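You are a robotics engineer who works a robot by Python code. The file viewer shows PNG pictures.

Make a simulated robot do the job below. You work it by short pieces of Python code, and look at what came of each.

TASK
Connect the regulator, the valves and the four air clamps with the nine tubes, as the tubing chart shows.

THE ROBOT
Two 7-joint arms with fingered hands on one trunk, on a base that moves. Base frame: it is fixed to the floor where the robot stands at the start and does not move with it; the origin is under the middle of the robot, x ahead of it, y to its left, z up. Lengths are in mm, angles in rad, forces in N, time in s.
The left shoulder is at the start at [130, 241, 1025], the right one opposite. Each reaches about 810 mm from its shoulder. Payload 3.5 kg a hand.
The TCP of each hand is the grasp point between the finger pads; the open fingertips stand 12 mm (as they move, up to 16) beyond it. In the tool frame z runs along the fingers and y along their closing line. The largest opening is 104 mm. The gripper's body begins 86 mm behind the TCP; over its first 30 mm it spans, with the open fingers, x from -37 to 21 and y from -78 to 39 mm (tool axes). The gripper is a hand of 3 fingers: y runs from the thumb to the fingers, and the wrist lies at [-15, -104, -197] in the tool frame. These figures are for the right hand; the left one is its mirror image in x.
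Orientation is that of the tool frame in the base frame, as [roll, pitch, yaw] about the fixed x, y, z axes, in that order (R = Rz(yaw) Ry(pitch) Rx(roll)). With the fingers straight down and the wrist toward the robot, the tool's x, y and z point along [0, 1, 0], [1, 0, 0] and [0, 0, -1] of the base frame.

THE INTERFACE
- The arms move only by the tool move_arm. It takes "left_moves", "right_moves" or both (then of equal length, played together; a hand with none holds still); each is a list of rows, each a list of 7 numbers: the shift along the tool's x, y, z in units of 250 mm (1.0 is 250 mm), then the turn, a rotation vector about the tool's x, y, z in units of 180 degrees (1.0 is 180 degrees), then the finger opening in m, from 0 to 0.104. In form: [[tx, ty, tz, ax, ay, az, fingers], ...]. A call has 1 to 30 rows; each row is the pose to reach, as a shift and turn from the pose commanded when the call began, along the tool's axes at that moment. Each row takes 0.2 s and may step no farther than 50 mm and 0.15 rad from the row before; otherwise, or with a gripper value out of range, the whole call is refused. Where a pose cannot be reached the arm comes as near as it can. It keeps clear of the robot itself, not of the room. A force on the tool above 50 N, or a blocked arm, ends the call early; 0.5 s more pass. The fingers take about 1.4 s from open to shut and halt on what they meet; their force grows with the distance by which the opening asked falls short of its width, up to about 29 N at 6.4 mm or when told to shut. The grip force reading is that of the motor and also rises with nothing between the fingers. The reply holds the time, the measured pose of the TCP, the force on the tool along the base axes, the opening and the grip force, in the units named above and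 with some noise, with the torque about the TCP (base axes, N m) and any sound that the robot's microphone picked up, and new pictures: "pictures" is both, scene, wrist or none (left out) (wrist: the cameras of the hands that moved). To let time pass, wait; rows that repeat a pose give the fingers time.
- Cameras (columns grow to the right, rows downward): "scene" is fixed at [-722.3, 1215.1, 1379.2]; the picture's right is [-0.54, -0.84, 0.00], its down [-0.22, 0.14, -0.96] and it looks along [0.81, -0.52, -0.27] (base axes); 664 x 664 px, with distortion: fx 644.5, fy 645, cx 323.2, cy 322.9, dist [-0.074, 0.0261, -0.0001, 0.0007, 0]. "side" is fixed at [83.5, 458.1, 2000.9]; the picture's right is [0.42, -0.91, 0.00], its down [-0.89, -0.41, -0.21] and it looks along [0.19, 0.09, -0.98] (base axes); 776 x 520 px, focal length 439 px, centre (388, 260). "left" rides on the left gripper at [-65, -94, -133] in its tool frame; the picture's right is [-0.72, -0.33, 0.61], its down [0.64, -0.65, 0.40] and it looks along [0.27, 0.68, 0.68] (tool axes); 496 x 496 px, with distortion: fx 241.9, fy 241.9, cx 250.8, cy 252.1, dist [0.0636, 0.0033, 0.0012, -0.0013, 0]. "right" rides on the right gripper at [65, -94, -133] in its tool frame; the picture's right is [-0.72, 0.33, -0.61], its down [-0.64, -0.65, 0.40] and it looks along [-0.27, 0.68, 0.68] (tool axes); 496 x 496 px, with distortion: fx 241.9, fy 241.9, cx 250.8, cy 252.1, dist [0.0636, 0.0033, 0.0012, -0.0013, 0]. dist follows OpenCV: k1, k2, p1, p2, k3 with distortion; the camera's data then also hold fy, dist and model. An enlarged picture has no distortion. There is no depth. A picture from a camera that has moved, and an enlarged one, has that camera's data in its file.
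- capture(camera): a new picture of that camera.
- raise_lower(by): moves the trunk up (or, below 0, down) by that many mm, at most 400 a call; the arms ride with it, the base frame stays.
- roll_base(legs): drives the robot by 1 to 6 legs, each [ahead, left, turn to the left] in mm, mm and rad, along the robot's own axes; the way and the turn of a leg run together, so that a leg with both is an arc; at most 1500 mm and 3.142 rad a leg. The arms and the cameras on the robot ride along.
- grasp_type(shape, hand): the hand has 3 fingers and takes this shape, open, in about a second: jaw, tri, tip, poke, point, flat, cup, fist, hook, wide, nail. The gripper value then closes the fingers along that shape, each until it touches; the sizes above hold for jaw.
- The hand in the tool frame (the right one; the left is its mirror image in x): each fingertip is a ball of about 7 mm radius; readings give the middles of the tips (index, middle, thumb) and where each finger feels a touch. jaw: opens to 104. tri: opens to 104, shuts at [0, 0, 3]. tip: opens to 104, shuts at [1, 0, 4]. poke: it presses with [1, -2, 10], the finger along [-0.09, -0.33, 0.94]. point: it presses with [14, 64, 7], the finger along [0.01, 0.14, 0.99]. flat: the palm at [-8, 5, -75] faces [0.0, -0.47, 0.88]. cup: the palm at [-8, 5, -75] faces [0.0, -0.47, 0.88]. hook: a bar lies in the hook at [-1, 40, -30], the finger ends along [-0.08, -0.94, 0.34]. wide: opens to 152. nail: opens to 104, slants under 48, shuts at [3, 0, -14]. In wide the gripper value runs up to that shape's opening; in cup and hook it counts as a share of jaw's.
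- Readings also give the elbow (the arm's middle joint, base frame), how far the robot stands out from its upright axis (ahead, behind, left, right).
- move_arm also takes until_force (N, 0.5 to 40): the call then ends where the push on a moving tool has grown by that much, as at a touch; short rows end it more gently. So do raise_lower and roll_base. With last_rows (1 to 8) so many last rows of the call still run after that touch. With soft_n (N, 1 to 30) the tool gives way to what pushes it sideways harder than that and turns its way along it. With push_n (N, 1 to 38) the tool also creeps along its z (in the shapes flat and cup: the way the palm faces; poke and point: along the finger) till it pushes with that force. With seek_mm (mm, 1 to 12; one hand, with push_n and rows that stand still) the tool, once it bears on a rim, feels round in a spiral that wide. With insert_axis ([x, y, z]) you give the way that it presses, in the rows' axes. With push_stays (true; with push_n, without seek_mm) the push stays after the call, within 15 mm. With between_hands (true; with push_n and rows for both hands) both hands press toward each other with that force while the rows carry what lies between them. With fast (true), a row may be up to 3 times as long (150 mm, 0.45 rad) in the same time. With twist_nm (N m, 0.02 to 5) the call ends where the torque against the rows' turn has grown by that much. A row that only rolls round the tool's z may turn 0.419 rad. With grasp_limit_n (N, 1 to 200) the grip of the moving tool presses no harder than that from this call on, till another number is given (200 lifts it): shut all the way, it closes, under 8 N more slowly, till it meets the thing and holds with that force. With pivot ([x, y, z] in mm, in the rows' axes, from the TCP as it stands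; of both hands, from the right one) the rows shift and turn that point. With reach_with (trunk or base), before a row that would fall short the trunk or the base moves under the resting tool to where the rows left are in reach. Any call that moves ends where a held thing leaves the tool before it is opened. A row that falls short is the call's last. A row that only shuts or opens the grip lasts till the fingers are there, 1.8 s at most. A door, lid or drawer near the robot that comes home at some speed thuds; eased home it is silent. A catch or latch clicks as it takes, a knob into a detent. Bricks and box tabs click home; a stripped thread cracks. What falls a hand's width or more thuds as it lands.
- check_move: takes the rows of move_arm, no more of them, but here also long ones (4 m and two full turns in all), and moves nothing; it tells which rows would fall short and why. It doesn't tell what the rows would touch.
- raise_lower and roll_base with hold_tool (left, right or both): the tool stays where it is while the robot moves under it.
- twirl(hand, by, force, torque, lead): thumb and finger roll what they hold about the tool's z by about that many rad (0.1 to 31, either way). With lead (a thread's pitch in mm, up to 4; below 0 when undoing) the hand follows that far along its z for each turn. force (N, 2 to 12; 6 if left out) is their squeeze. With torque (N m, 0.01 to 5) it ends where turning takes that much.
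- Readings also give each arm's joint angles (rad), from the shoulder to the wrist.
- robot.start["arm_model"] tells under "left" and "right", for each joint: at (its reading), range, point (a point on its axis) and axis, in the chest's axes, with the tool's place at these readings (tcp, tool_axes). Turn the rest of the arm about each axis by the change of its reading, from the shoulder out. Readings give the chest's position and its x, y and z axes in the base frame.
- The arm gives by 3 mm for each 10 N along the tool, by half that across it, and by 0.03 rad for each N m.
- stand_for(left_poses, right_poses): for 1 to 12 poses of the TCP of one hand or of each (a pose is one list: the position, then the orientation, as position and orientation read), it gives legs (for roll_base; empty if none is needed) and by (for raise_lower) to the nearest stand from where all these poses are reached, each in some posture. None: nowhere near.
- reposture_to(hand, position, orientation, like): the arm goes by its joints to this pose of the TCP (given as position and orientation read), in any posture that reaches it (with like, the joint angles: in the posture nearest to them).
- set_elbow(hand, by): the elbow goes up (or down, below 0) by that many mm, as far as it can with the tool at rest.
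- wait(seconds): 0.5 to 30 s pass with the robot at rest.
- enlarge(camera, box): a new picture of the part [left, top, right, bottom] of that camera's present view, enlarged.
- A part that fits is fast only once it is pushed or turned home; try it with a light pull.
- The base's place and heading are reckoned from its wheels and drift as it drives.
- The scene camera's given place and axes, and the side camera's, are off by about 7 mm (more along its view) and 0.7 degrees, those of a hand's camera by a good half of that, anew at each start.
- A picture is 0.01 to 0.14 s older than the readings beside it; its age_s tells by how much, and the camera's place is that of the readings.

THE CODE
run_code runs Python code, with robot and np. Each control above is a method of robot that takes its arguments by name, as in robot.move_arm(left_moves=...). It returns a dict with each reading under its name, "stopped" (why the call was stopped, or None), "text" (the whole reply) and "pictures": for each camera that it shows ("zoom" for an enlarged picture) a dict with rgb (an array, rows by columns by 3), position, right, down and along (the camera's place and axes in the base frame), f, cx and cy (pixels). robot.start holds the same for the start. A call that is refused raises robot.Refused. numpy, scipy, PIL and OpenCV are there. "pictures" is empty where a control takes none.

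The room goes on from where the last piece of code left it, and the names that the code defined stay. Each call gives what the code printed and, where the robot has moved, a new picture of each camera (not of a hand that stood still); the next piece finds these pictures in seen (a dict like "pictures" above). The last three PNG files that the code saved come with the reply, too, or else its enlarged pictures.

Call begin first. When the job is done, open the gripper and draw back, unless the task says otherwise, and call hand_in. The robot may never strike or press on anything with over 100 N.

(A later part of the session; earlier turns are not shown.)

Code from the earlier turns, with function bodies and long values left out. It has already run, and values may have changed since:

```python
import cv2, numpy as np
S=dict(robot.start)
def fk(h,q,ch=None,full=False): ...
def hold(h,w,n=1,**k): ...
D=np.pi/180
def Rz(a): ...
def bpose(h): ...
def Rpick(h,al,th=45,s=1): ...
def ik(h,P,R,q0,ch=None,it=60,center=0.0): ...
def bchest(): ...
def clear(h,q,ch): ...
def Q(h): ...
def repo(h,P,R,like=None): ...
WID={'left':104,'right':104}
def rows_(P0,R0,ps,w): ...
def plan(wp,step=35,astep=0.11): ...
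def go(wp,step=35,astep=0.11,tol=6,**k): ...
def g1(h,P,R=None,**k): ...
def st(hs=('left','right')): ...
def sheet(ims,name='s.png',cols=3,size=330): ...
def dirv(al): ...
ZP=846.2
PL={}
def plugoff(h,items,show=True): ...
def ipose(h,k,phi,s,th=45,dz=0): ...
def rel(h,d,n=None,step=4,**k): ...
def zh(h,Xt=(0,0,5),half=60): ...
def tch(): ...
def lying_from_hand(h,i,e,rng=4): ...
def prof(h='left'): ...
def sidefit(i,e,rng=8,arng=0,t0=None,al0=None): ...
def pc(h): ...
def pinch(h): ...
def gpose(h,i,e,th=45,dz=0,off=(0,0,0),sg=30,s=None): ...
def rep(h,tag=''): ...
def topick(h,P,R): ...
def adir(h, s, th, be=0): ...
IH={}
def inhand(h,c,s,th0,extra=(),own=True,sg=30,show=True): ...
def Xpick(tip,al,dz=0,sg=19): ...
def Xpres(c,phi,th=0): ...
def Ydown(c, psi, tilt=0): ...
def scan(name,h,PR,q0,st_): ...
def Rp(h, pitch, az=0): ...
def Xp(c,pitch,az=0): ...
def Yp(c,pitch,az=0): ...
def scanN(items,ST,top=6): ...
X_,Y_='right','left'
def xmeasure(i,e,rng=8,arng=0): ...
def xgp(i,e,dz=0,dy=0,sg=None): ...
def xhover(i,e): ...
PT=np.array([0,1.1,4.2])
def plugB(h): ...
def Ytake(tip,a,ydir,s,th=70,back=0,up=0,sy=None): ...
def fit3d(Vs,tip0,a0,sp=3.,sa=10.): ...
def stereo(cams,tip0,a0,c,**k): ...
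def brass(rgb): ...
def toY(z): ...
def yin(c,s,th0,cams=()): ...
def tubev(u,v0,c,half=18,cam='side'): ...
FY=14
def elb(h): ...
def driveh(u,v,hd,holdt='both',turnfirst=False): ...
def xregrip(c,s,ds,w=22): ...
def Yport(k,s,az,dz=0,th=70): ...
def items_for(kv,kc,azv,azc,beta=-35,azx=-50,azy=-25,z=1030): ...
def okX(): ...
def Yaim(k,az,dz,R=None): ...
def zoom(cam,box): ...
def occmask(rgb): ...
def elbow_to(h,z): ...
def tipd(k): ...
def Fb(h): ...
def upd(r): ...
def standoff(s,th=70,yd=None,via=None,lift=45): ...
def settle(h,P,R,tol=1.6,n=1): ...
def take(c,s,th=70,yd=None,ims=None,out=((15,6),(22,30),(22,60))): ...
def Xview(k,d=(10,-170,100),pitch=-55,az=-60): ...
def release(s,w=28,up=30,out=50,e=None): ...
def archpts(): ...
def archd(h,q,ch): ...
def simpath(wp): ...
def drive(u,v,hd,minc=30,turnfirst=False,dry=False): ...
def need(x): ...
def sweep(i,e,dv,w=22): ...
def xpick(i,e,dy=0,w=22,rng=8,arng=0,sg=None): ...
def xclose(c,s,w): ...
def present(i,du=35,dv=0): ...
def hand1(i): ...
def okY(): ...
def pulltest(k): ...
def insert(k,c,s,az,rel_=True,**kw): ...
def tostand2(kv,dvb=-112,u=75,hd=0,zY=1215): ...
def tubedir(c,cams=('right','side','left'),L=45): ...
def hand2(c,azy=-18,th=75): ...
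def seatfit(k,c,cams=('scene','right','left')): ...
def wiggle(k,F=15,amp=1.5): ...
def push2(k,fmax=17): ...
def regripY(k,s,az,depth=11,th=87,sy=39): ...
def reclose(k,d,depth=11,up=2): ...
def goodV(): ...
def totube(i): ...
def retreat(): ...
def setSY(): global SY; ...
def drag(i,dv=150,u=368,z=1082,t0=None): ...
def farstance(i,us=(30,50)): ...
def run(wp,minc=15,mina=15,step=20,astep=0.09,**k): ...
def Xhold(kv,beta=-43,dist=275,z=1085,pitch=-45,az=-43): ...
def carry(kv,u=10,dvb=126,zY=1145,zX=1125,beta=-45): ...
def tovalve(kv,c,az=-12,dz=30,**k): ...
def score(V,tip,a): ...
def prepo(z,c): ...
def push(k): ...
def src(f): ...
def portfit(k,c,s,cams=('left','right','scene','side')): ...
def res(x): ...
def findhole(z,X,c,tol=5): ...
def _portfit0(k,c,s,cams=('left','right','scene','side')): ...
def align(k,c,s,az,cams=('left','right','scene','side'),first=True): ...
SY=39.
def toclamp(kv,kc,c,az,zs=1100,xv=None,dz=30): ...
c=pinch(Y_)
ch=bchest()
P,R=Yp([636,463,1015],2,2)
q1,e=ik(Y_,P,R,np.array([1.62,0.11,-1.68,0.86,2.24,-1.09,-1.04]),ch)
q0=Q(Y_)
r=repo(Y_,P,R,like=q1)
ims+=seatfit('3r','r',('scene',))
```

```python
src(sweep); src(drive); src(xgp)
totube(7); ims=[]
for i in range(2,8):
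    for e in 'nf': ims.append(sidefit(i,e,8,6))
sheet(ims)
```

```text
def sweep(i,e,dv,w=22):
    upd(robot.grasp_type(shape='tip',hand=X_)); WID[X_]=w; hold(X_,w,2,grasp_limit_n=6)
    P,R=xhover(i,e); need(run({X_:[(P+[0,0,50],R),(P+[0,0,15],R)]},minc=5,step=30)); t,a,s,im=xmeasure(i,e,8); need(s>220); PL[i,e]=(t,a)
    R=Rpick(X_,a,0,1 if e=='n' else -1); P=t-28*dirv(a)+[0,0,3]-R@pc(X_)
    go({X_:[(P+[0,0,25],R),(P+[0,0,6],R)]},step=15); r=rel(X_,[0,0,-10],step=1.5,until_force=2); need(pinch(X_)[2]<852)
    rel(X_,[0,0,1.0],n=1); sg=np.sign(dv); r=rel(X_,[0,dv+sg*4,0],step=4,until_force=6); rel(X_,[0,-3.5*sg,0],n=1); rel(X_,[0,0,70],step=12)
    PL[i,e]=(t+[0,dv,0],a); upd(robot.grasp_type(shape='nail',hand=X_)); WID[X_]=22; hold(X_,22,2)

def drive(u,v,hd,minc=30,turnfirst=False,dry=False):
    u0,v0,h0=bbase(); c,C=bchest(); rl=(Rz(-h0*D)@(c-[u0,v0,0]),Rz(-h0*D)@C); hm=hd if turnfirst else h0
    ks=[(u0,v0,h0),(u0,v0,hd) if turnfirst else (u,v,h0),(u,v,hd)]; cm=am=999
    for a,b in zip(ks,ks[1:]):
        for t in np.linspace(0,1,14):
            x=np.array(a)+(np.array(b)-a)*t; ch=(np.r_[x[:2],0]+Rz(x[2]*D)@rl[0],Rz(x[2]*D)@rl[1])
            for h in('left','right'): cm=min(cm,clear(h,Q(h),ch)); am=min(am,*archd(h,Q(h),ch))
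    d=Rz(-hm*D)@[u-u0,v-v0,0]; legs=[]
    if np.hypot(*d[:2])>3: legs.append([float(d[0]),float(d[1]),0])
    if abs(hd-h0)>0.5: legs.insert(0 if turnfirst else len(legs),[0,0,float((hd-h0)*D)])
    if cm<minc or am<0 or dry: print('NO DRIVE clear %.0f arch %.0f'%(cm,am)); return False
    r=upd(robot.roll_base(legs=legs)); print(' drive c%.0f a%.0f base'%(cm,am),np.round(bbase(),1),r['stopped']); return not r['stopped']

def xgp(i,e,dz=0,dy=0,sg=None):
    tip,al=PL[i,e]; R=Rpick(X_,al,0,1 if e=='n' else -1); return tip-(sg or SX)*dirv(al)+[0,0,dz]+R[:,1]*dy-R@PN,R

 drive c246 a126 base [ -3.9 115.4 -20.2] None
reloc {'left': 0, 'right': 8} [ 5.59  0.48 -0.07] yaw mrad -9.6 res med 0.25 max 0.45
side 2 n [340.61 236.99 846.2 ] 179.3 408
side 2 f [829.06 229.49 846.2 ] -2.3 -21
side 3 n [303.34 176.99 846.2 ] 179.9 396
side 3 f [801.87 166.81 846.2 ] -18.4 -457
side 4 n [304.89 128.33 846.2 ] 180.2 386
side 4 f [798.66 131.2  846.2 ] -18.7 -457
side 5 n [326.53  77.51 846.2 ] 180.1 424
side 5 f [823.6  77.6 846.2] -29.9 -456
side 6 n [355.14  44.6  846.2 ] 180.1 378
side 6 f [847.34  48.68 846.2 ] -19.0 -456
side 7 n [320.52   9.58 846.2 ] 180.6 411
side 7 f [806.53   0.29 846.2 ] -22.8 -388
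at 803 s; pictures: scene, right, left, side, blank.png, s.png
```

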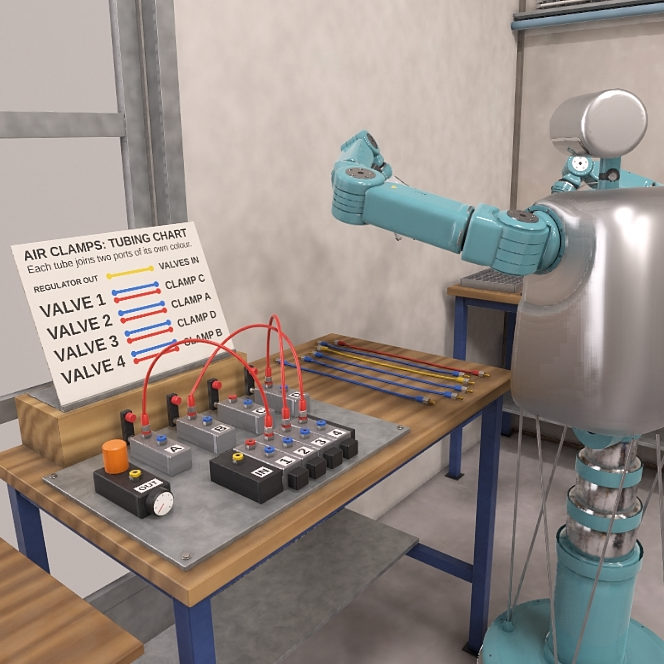

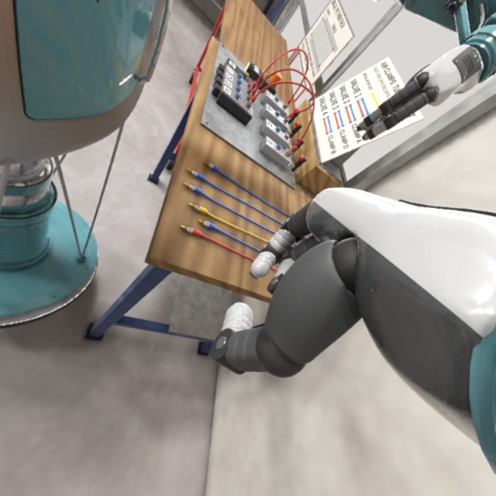

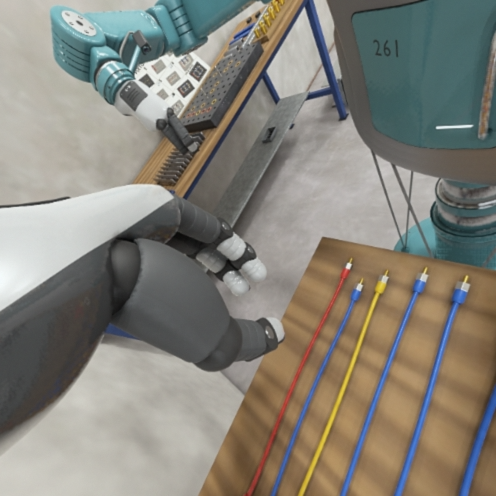

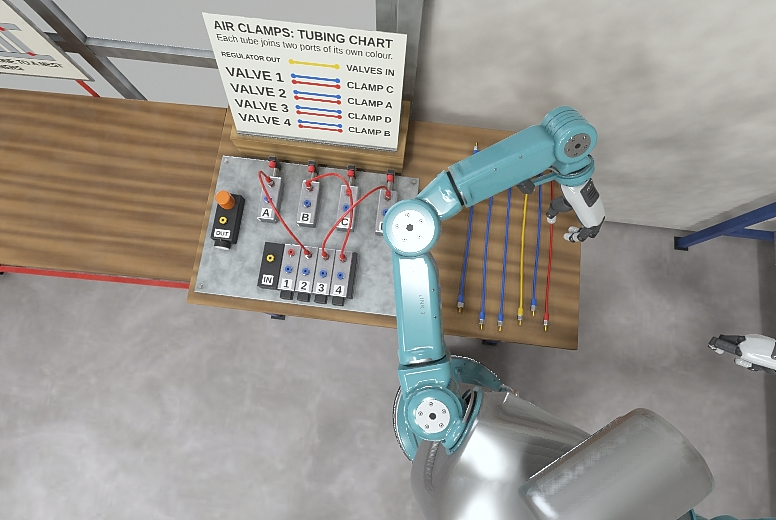

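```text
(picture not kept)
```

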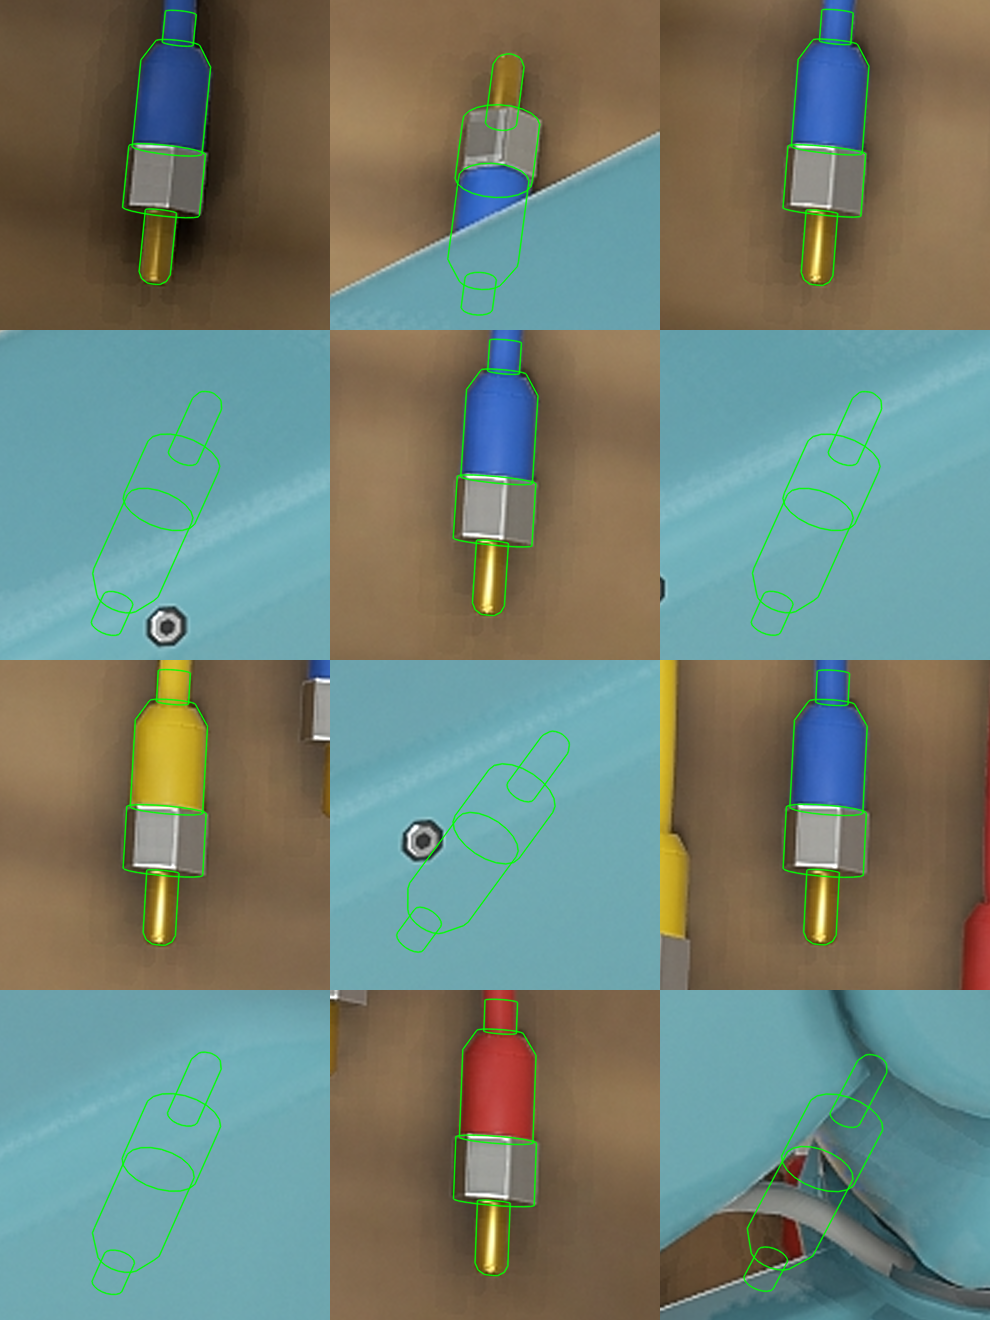

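```python
print(PL[7,'f'], S['right_shape'])
ok,ims=xpick(7,'n',sg=19,rng=12); print(ok)
if ok: ims+=present(7,du=40)
sheet(ims); st()
```

```text
(array([808.81,   9.39, 846.2 ]), np.float64(-0.4528765355762471)) nail
  sim r m0.55 c53 ch106 e0 arch 554/463; arms 171
 plug [318.9   7.3 846.2] 180.2 score 561 moved [-1.6 -2.3]
 touch [338.7   5.6 847.5] [[5.4, 13.6, -6.7], None, None]
 shut at z 846.7 gap 22.1 [[1.5, 5.9, -12.3], None, [3.2, -7.9, -13.3]]
 inhand right s 20.4 out 3.1 y -0.1 th 0.7 be 0.2 score [366]
True
 inhand right s 20.1 out 3.0 y -0.1 th -0.4 be 1.8 score [354]
left [ 495.6  104.7 1183.6] F [-0.8, 0.2, 0.1] w 29.5 g 0.1 q [ 1.99  0.68 -1.52  1.35  2.35 -1.57 -0.95] m0.43 c260
right [390.6   5.4 957. ] F [0.0, 0.0, -0.2] w 7.2 g 28.5 q [ 1.24  0.6  -1.49  2.17  0.77 -0.76 -0.48] m0.34 c129
at 818 s; pictures: scene, right, side, blank.png, s.png
```

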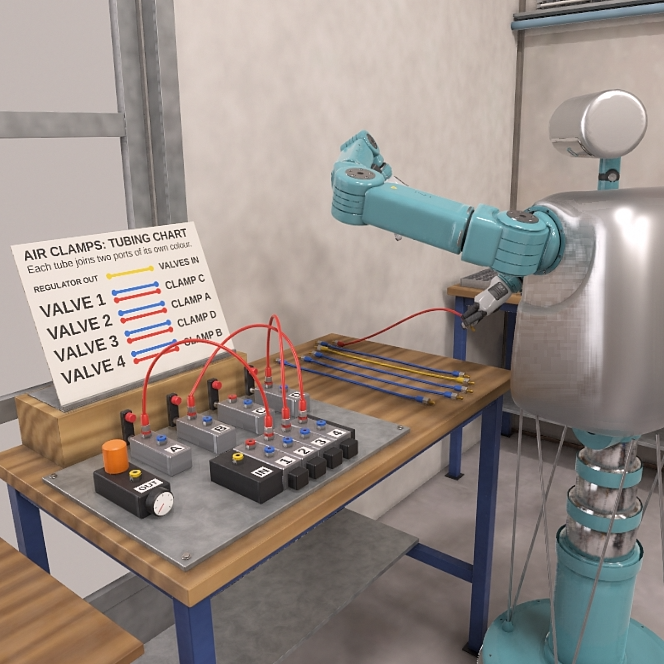

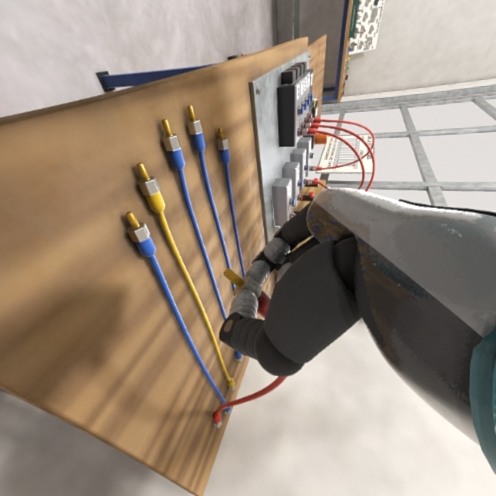

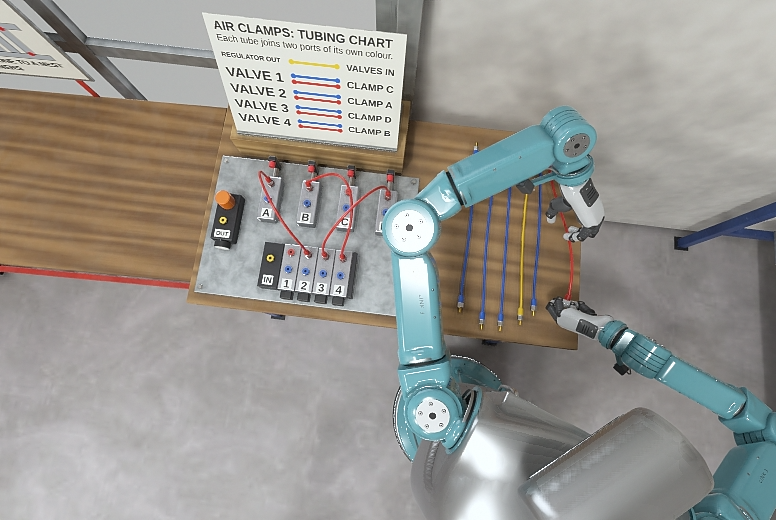

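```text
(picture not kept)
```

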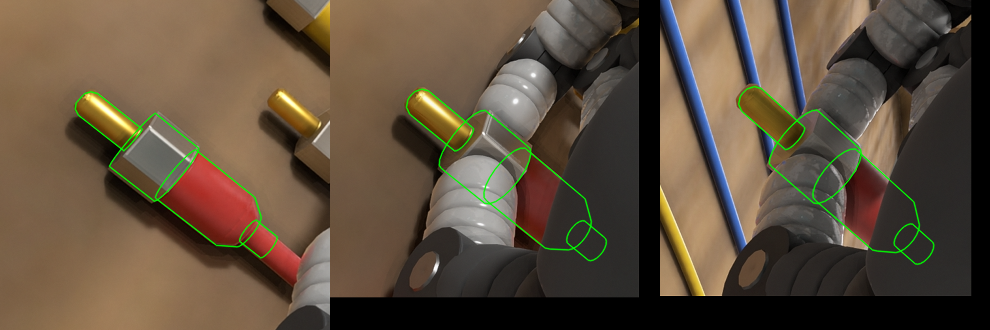

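```python
setSY(); ok,ims=hand1(7); print(ok,SY)
if ok and goodV():
    ims.append(drag(7,dv=-25,u=345,z=1095))
sheet(ims); st()
```

```text
sim l m0.49 c219 ch142 e0 arch 168/372; arms 83
 stereo shift [-1.3 -1.2  0.9] turn 1.0 a [-0.73  0.03 -0.68] score [333, 272]
 approach None [ 1.5 -0.2 -1.2] None
shut t 825.9 pinch [392.3   3.6 980.2] F [-0.3, 1.5, 0.5] w 4.0 g 8.2 [-8.3, 4.3, 4.7] [8.4, 11.5, 4.3] [-0.7, -8.9, 3.1] T [[-3.0, 2.9, 6.3], [6.1, 8.2, 4.7], [2.5, -3.7, 4.4]]
  HEARD thud
off t 829.7 pinch [393.9   4.1 981.3] F [-1.0, 0.4, 0.1] w 0.0 g 13.5 [-6.7, 0.1, 3.5] [8.7, 4.1, 3.6] [1.3, -4.2, 1.7] T None
False 39.75658801179376
left [395.9   5.1 985. ] F [-1.0, 0.4, 0.1] w 0.0 g 13.5 q [ 1.68  0.61 -1.78  1.69  2.19 -0.85 -0.28] m0.68 c160
right [343.    6.8 975.6] F [0.7, -0.3, 0.0] w 26.4 g 0.1 q [ 1.21  0.67 -1.46  2.38  0.7  -0.87 -0.39] m0.14 c149
at 830 s; pictures: scene, right, left, side, blank.png, s.png
```

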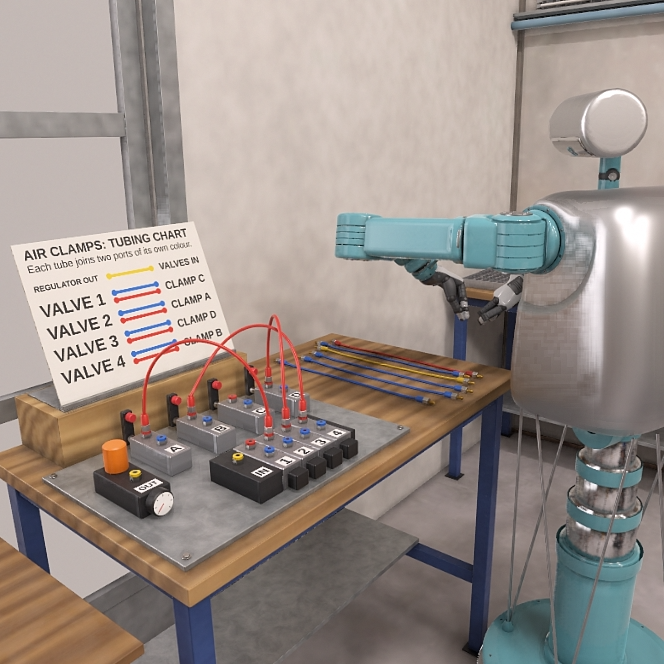

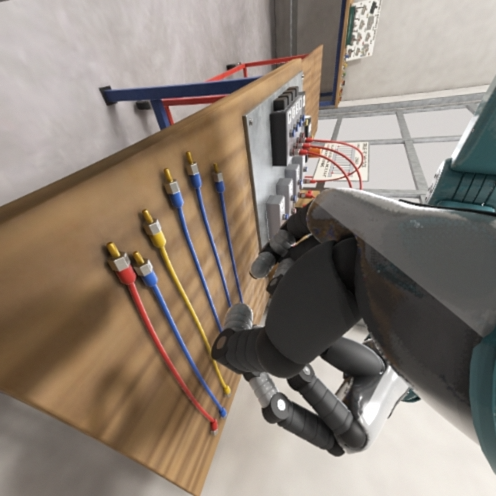

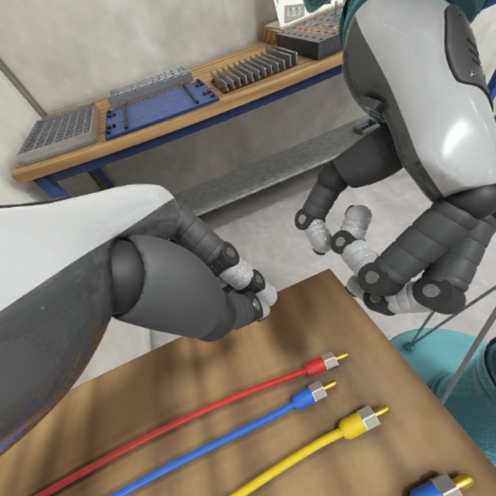

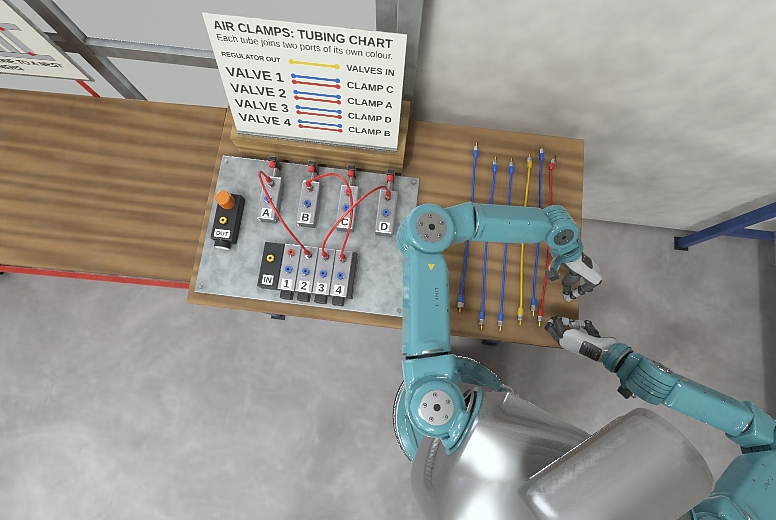

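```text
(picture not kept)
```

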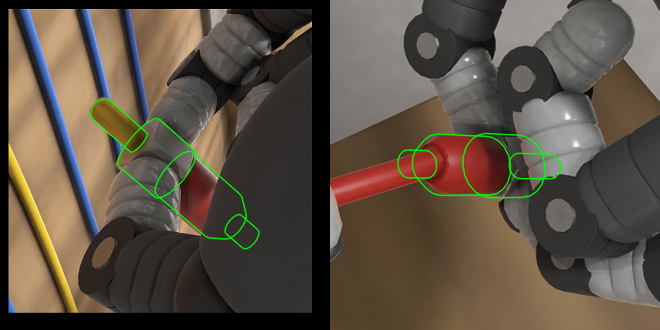

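```python
def dyV():
    f=S[Y_+'_fingertips']; return f[1][1]-f[0][1]
def take(c,s,th=70,yd=None,ims=None,out=((15,6),(22,30),(22,60))):
    yd=-bpose(X_)[1][:,1] if yd is None else yd; ims=[] if ims is None else ims
    upd(robot.wait(seconds=0.6))
    tip,a,im=stereo([X_,Y_],*plugB(X_),c); ims+=im
    if np.linalg.norm(tip-22*a-(plugB(X_)[0]-22*plugB(X_)[1]))>6: print('fit far off'); return False,ims
    P1,R=Ytake(tip,a,yd,s,th,back=22,up=3); P,R=Ytake(tip,a,yd,s,th)
    if not g1(Y_,P1,R,step=12): return False,ims
    r=rel(Y_,P-bpose(Y_)[0],step=4,until_force=2.5); upd(robot.wait(seconds=0.6)); print(' approach',r['stopped'] and 'touch',(P-bpose(Y_)[0]).round(1),S.get(Y_+'_touch'))
    if np.linalg.norm(P-bpose(Y_)[0])>5: ims.append(zh(Y_,PT,50)['rgb']); return False,ims
    settle(Y_,P,R,tol=2.2)
    for it in range(4):
        WID[Y_]=0; hold(Y_,0,2,grasp_limit_n=8); hold(Y_,0,2,grasp_limit_n=FY-2); rep(Y_,'shut')
        if not okY(): ims.append(zh(Y_,PT,50)['rgb']); return False,ims
        dy=dyV()
        if -2<dy<4.6: break
        if it==3: print('no good V'); return False,ims
        WID[Y_]=24; hold(Y_,24,2); rel(Y_,bpose(Y_)[1]@[np.clip((dy-1.5)/1.8,-3,3),0,0],n=2); upd(robot.wait(seconds=0.5))
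    PY,RY=bpose(Y_); IH[Y_]=(RY.T@(tip-PY),RY.T@a,None)
    WID[X_]=26; hold(X_,26,2); PX,RX=bpose(X_)
    go({X_:[(PX+a*da-RX[:,2]*dz,RX) for da,dz in out]},step=10); hold(Y_,0,2,grasp_limit_n=FY); rep(Y_,'off')
    return okY(),ims
MISH=['T7 near end slipped in handover, fell 13 cm on bench']
WID[Y_]=30; need(run({Y_:[Yp([470,110,1150],-15,-5)],X_:[Xp([400,-60,1020],15,0)]},step=25))
ims=[sidefit(7,'n',16,12,[326,22,ZP],180),sidefit(6,'n',8,6),sidefit(7,'f',16,15),sidefit(6,'f',8,6)]; sheet(ims)
```

```text
sim l m0.65 c185 ch151 e0 arch 163/357; r m0.20 c154 ch98 e0 arch 641/503; arms 64
side 7 n [329.87  27.29 846.2 ] 176.3 413
side 6 n [355.04  44.43 846.2 ] 180.4 374
side 7 f [815.72  14.11 846.2 ] -31.8 -457
side 6 f [847.34  48.68 846.2 ] -19.0 -456
at 832 s; pictures: scene, right, left, side, blank.png, s.png
```

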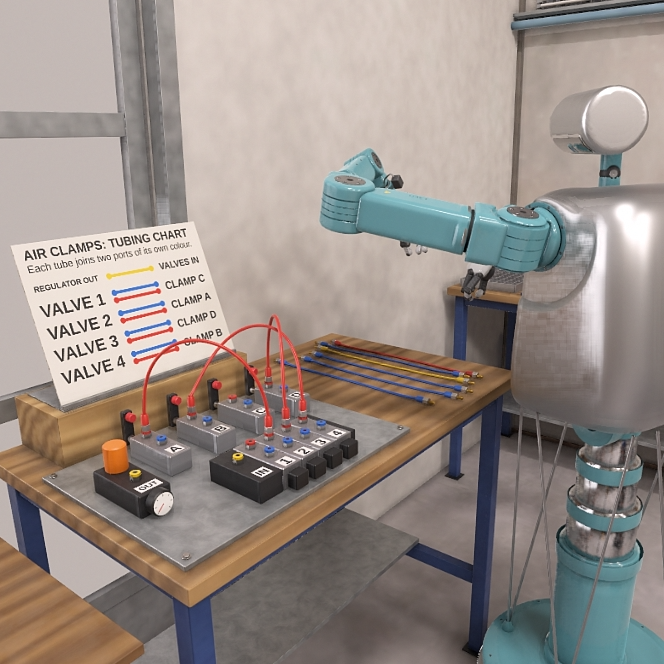

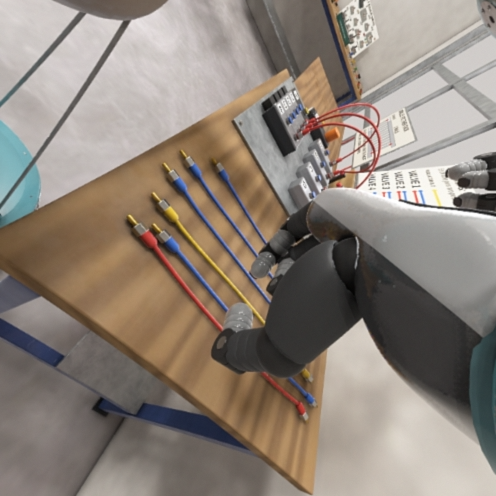

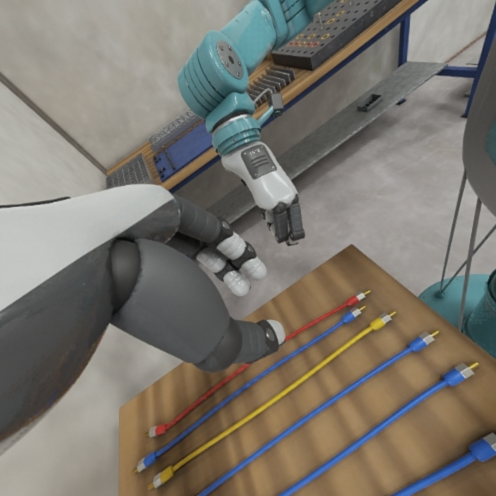

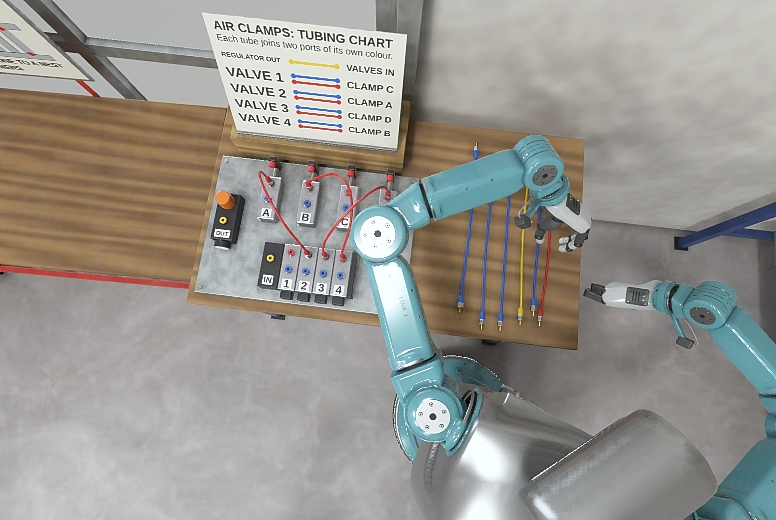

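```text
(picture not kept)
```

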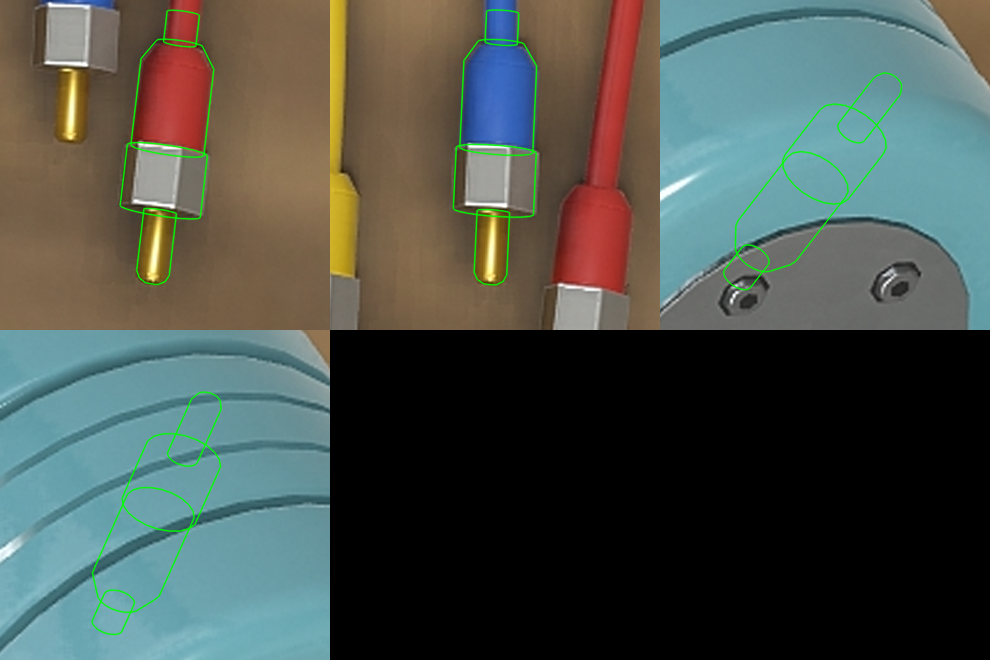

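```python
def sweep(i,e,dv,w=22,s0=28):
    upd(robot.grasp_type(shape='tip',hand=X_)); WID[X_]=w; hold(X_,w,2,grasp_limit_n=6)
    P,R=xhover(i,e); need(run({X_:[(P+[0,0,50],R),(P+[0,0,15],R)]},minc=5,step=30)); upd(robot.wait(seconds=0.5)); t,a,s,im=xmeasure(i,e,8); need(s>220); PL[i,e]=(t,a)
    R=Rpick(X_,a,0,1 if e=='n' else -1); P=t-s0*dirv(a)+[0,0,3]-R@pc(X_)
    go({X_:[(P+[0,0,25],R),(P+[0,0,6],R)]},step=15); r=rel(X_,[0,0,-10],step=1.5,until_force=2); print(' down',pinch(X_).round(1)); need(pinch(X_)[2]<852)
    rel(X_,[0,0,1.0],n=1); sg=np.sign(dv); pl=4 if s0>14 else 9; r=rel(X_,[0,dv+sg*pl,0],step=4,until_force=6); rel(X_,[0,-(pl-.5)*sg,0],n=1); rel(X_,[0,0,70],step=12)
    PL[i,e]=(t+[0,dv,0],a); upd(robot.grasp_type(shape='nail',hand=X_)); WID[X_]=22; hold(X_,22,2)
need(run({Y_:[Yp([500,120,1180],-5,-10)]})); sweep(7,'n',-24,s0=8)
ok,ims=xpick(7,'n',sg=19,rng=12,arng=6); print(ok)
if ok: ims+=present(7,du=35)
sheet(ims); st()
```

```text
sim l m0.62 c290 ch170 e0 arch 200/365; arms 167
  sim r m0.70 c68 ch103 e0 arch 544/446; arms 166
 plug [328.7  25.1 846.2] 176.4 score 574 moved [-1.2 -2.2]
 down [332.9  25.3 849.5]
  sim r m0.76 c53 ch110 e0 arch 566/470; arms 197
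 plug [328.8   1.8 846.2] 185.8 score 551 moved [0.1 0.7]
 touch [348.2   4.7 847.7] [[6.2, 14.4, -7.4], None, None]
 shut at z 846.9 gap 21.1 [[3.0, 5.8, -15.2], None, [3.3, -7.6, -14.7]]
 inhand right s 20.1 out 1.0 y 0.2 th -0.5 be -0.2 score [362]
True
 inhand right s 20.1 out 1.1 y 0.2 th -6.8 be -0.1 score [361]
left [ 500.1  122.3 1185.5] F [0.6, 0.1, 0.9] w 30.6 g 0.1 q [ 2.01  0.85 -1.54  1.57  2.22 -1.36 -0.59] m0.64 c290
right [392.7   4.3 954.4] F [-1.3, -0.1, -0.4] w 6.7 g 29.0 q [ 1.24  0.6  -1.5   2.1   0.96 -0.68 -0.72] m0.41 c127
at 862 s; pictures: scene, right, left, side, blank.png, s.png
```

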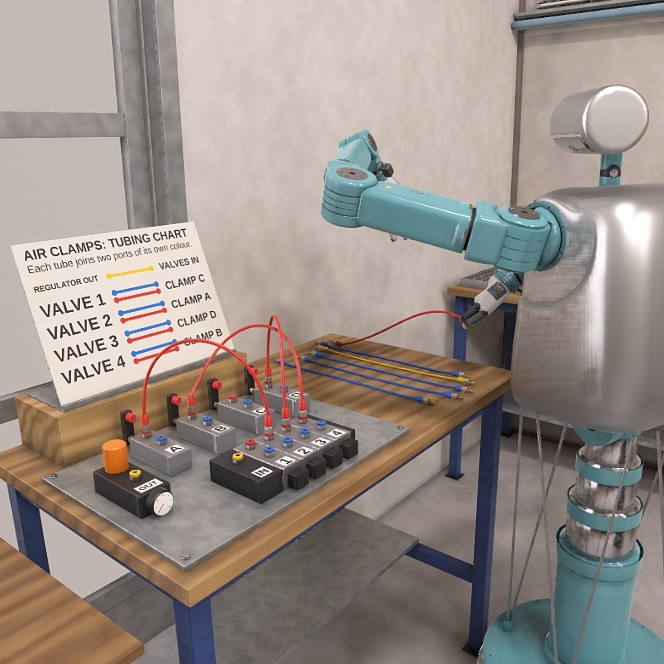

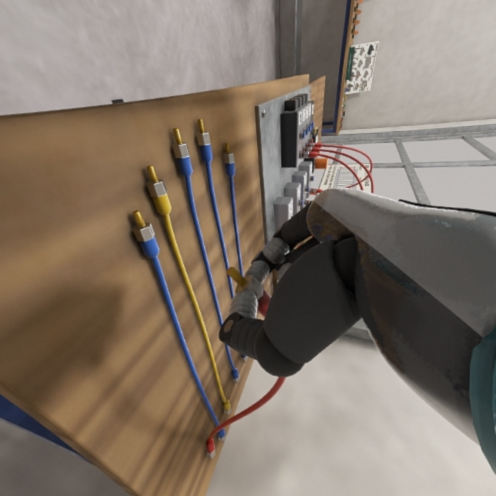

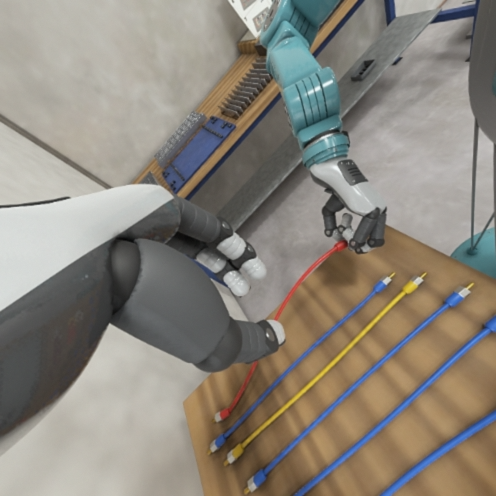

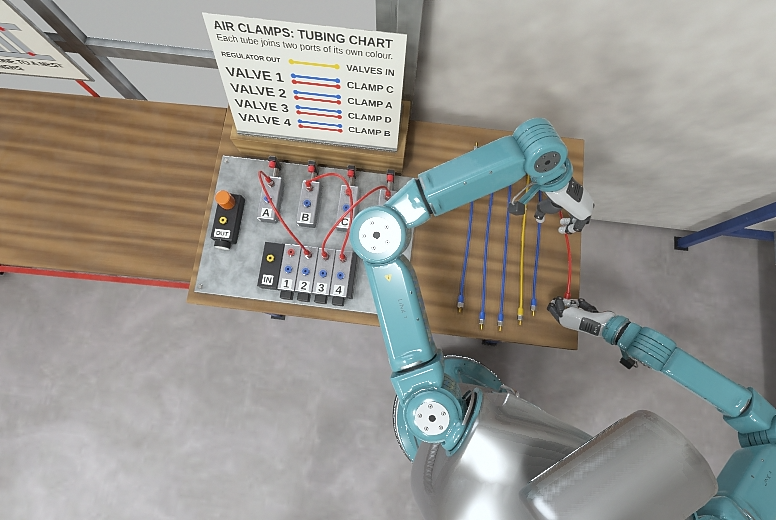

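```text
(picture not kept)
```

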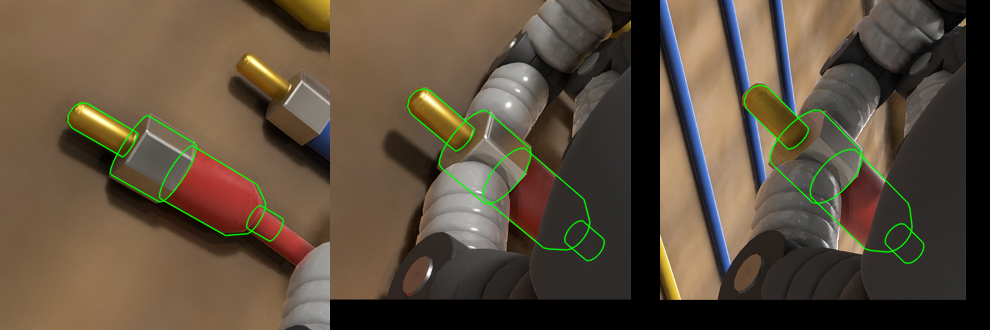

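```python
def setSY():
    global SY; SY=float(np.clip(IH[X_][2][0]+18.7,37.5,39))
setSY(); ok,ims=hand1(7); print(ok,SY,dyV())
sheet(ims); st()
```

```text
sim l m0.61 c208 ch149 e0 arch 152/365; arms 85
 stereo shift [ 0.4 -0.3  0.4] turn 0.7 a [-0.81 -0.08 -0.58] score [350, 278]
 approach None [ 0.4 -3.1  0.4] [[-9.3, 23.8, 12.5], None, None]
shut t 872.1 pinch [398.    2.6 974.4] F [0.7, -0.5, 0.3] w 6.0 g 8.7 [-9.0, 6.8, 3.6] [8.9, 7.3, 3.8] [0.8, -12.5, 3.2] T [[-5.7, 4.7, 5.0], [6.2, 5.0, 4.3], [-0.7, -7.5, 3.1]]
off t 876.0 pinch [398.1   2.7 974. ] F [0.2, 0.4, 0.6] w 3.8 g 12.6 [-8.6, 7.0, 4.4] [8.9, 7.3, 3.8] [0.8, -12.5, 3.2] T [[-5.2, 4.3, 4.9], [5.5, 4.8, 5.4], [0.1, -6.2, 2.8]]
True 38.83284293358563 0.2999999999999998
left [400.4   4.  977.4] F [0.2, 0.4, 0.6] w 3.8 g 12.6 q [ 1.57  0.65 -1.72  1.64  2.23 -0.82 -0.27] m0.63 c151
right [346.    0.9 976.5] F [0.2, 0.3, 0.0] w 26.8 g 0.1 q [ 1.22  0.7  -1.46  2.31  0.88 -0.77 -0.6 ] m0.20 c149
at 876 s; pictures: scene, right, left, side, blank.png, s.png
```

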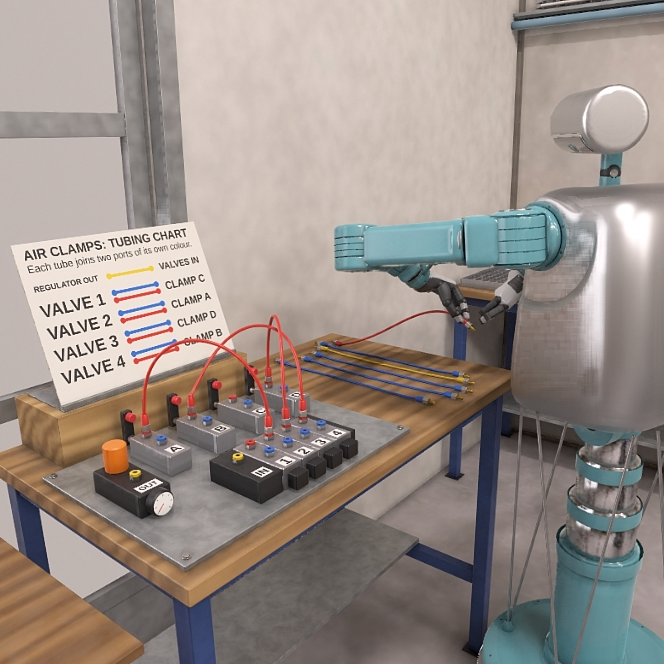

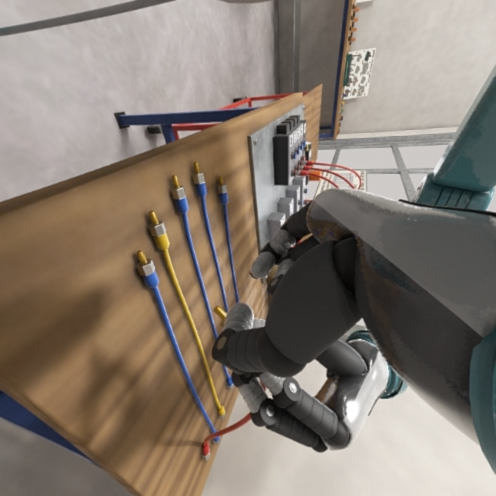

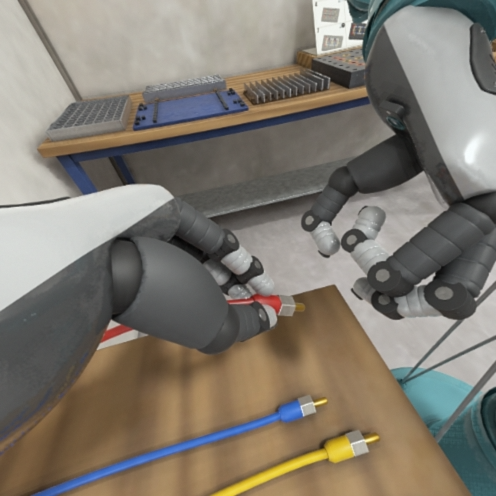

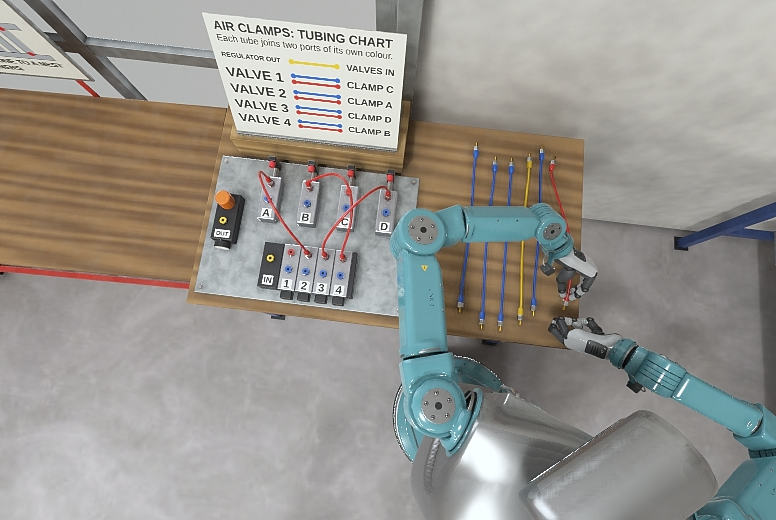

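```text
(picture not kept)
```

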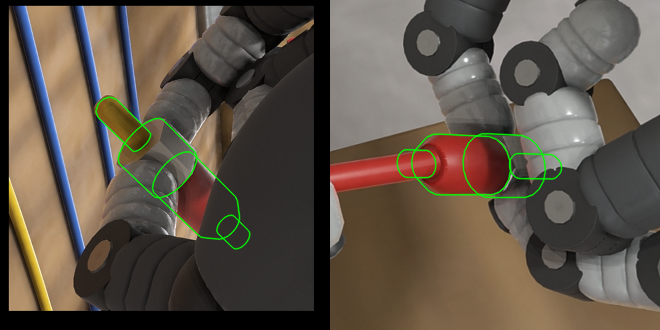

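```python
ims=[sidefit(7,'f',16,20)]
ims.append(drag(7,dv=-40,u=345,z=1095)); sheet(ims); st(); rep(Y_)
```

```text
side 7 f [813.16   7.   846.2 ] -11.4 356
  sim r m0.20 c156 ch111 e0 arch 675/533; arms 71
  sim l m0.67 c180 ch140 e0 arch 158/384; arms 144
side 7 f [675.3   4.9 846.2] 17.1 -236
left [ 343.9  -36.1 1094.4] F [0.4, -0.1, -0.3] w 1.5 g 9.7 q [ 1.83  0.57 -1.7   1.81  2.23 -0.79  0.09] m0.63 c267
right [ 474.  -225.9  986.3] F [0.0, -0.6, 0.3] w 26.8 g 0.2 q [ 1.52  0.53 -1.42  1.03  2.06 -1.35 -1.58] m0.66 c202
 t 881.0 pinch [ 341.7  -37.4 1091. ] F [0.4, -0.1, -0.3] w 1.5 g 9.7 [-10.6, 7.0, 3.8] [9.0, 6.5, 4.2] [-0.9, -11.1, 2.9] T [[-5.3, 3.3, 4.9], [5.2, 3.6, 3.9], [0.0, -5.9, 4.4]]
at 881 s; pictures: scene, right, left, side, blank.png, s.png
```

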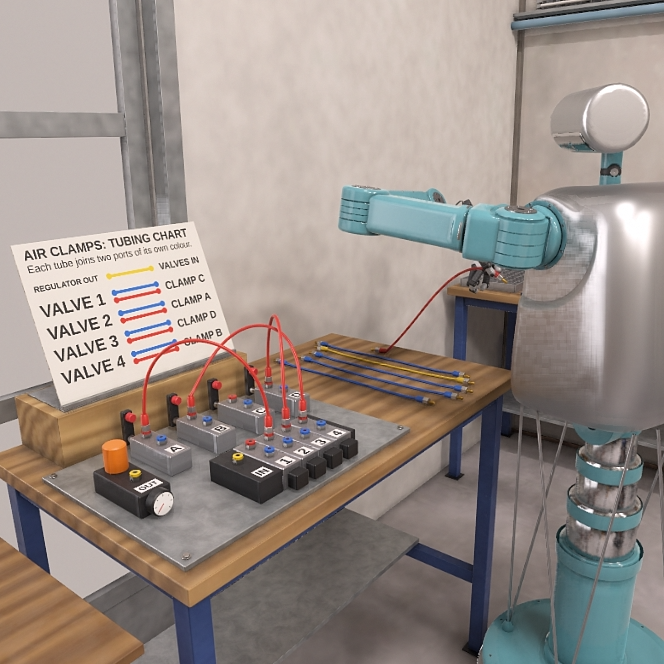

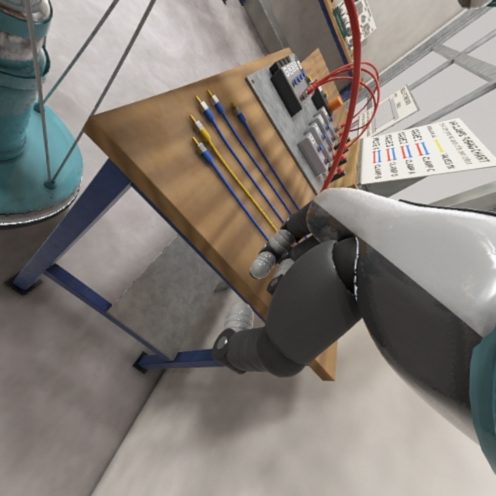

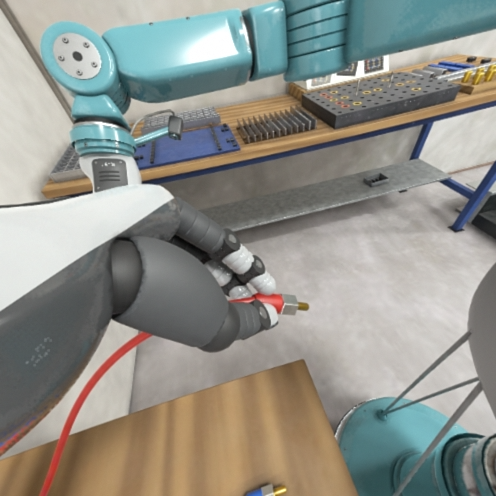

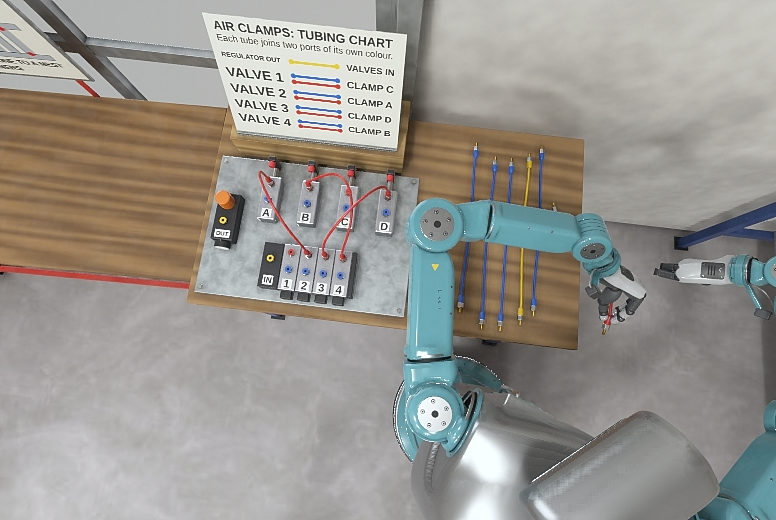

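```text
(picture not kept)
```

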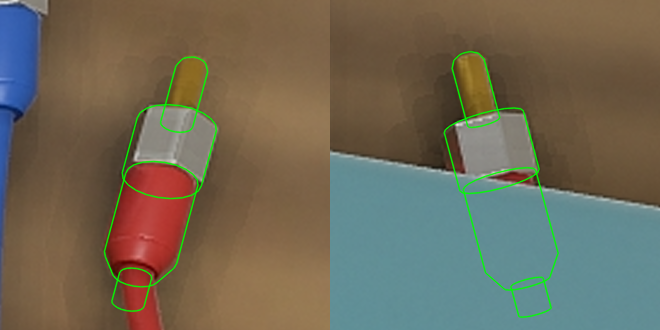

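```python
PL[7,'f']=(np.array([675.3,4.9,ZP]),12.)
PY,RY=bpose(Y_); az=np.arctan2(RY[0,1],-RY[1,1])/D; print(az)
need(run({Y_:[([352,55,1088],Rz((-8-az)*D)@RY)]},step=15)); need(okY())
u,v,hd,z=farstance(7); print(u,v,hd)
```

```text
5.636454197547122
  sim l m0.56 c261 ch148 e0 arch 157/382; arms 169
 -13 (50, np.float64(124.9), 12, 1227.8) [m0.66 c103 d129] [m0.16 c112 d105] [m0.56 c324 d222] [m0.33 c259 d61]
    [ 1.2   0.51 -1.19  0.69  1.87 -1.29 -1.6 ] [ 1.37  0.28 -1.15  0.2   1.84 -1.44 -1.79] [ 1.37  1.81 -1.46  1.95  2.21 -1.05 -1.52] [ 1.55 -0.07 -1.34  1.39  2.16 -1.39 -0.27]
50 124.9 12
at 883 s; pictures: scene, left, side
```

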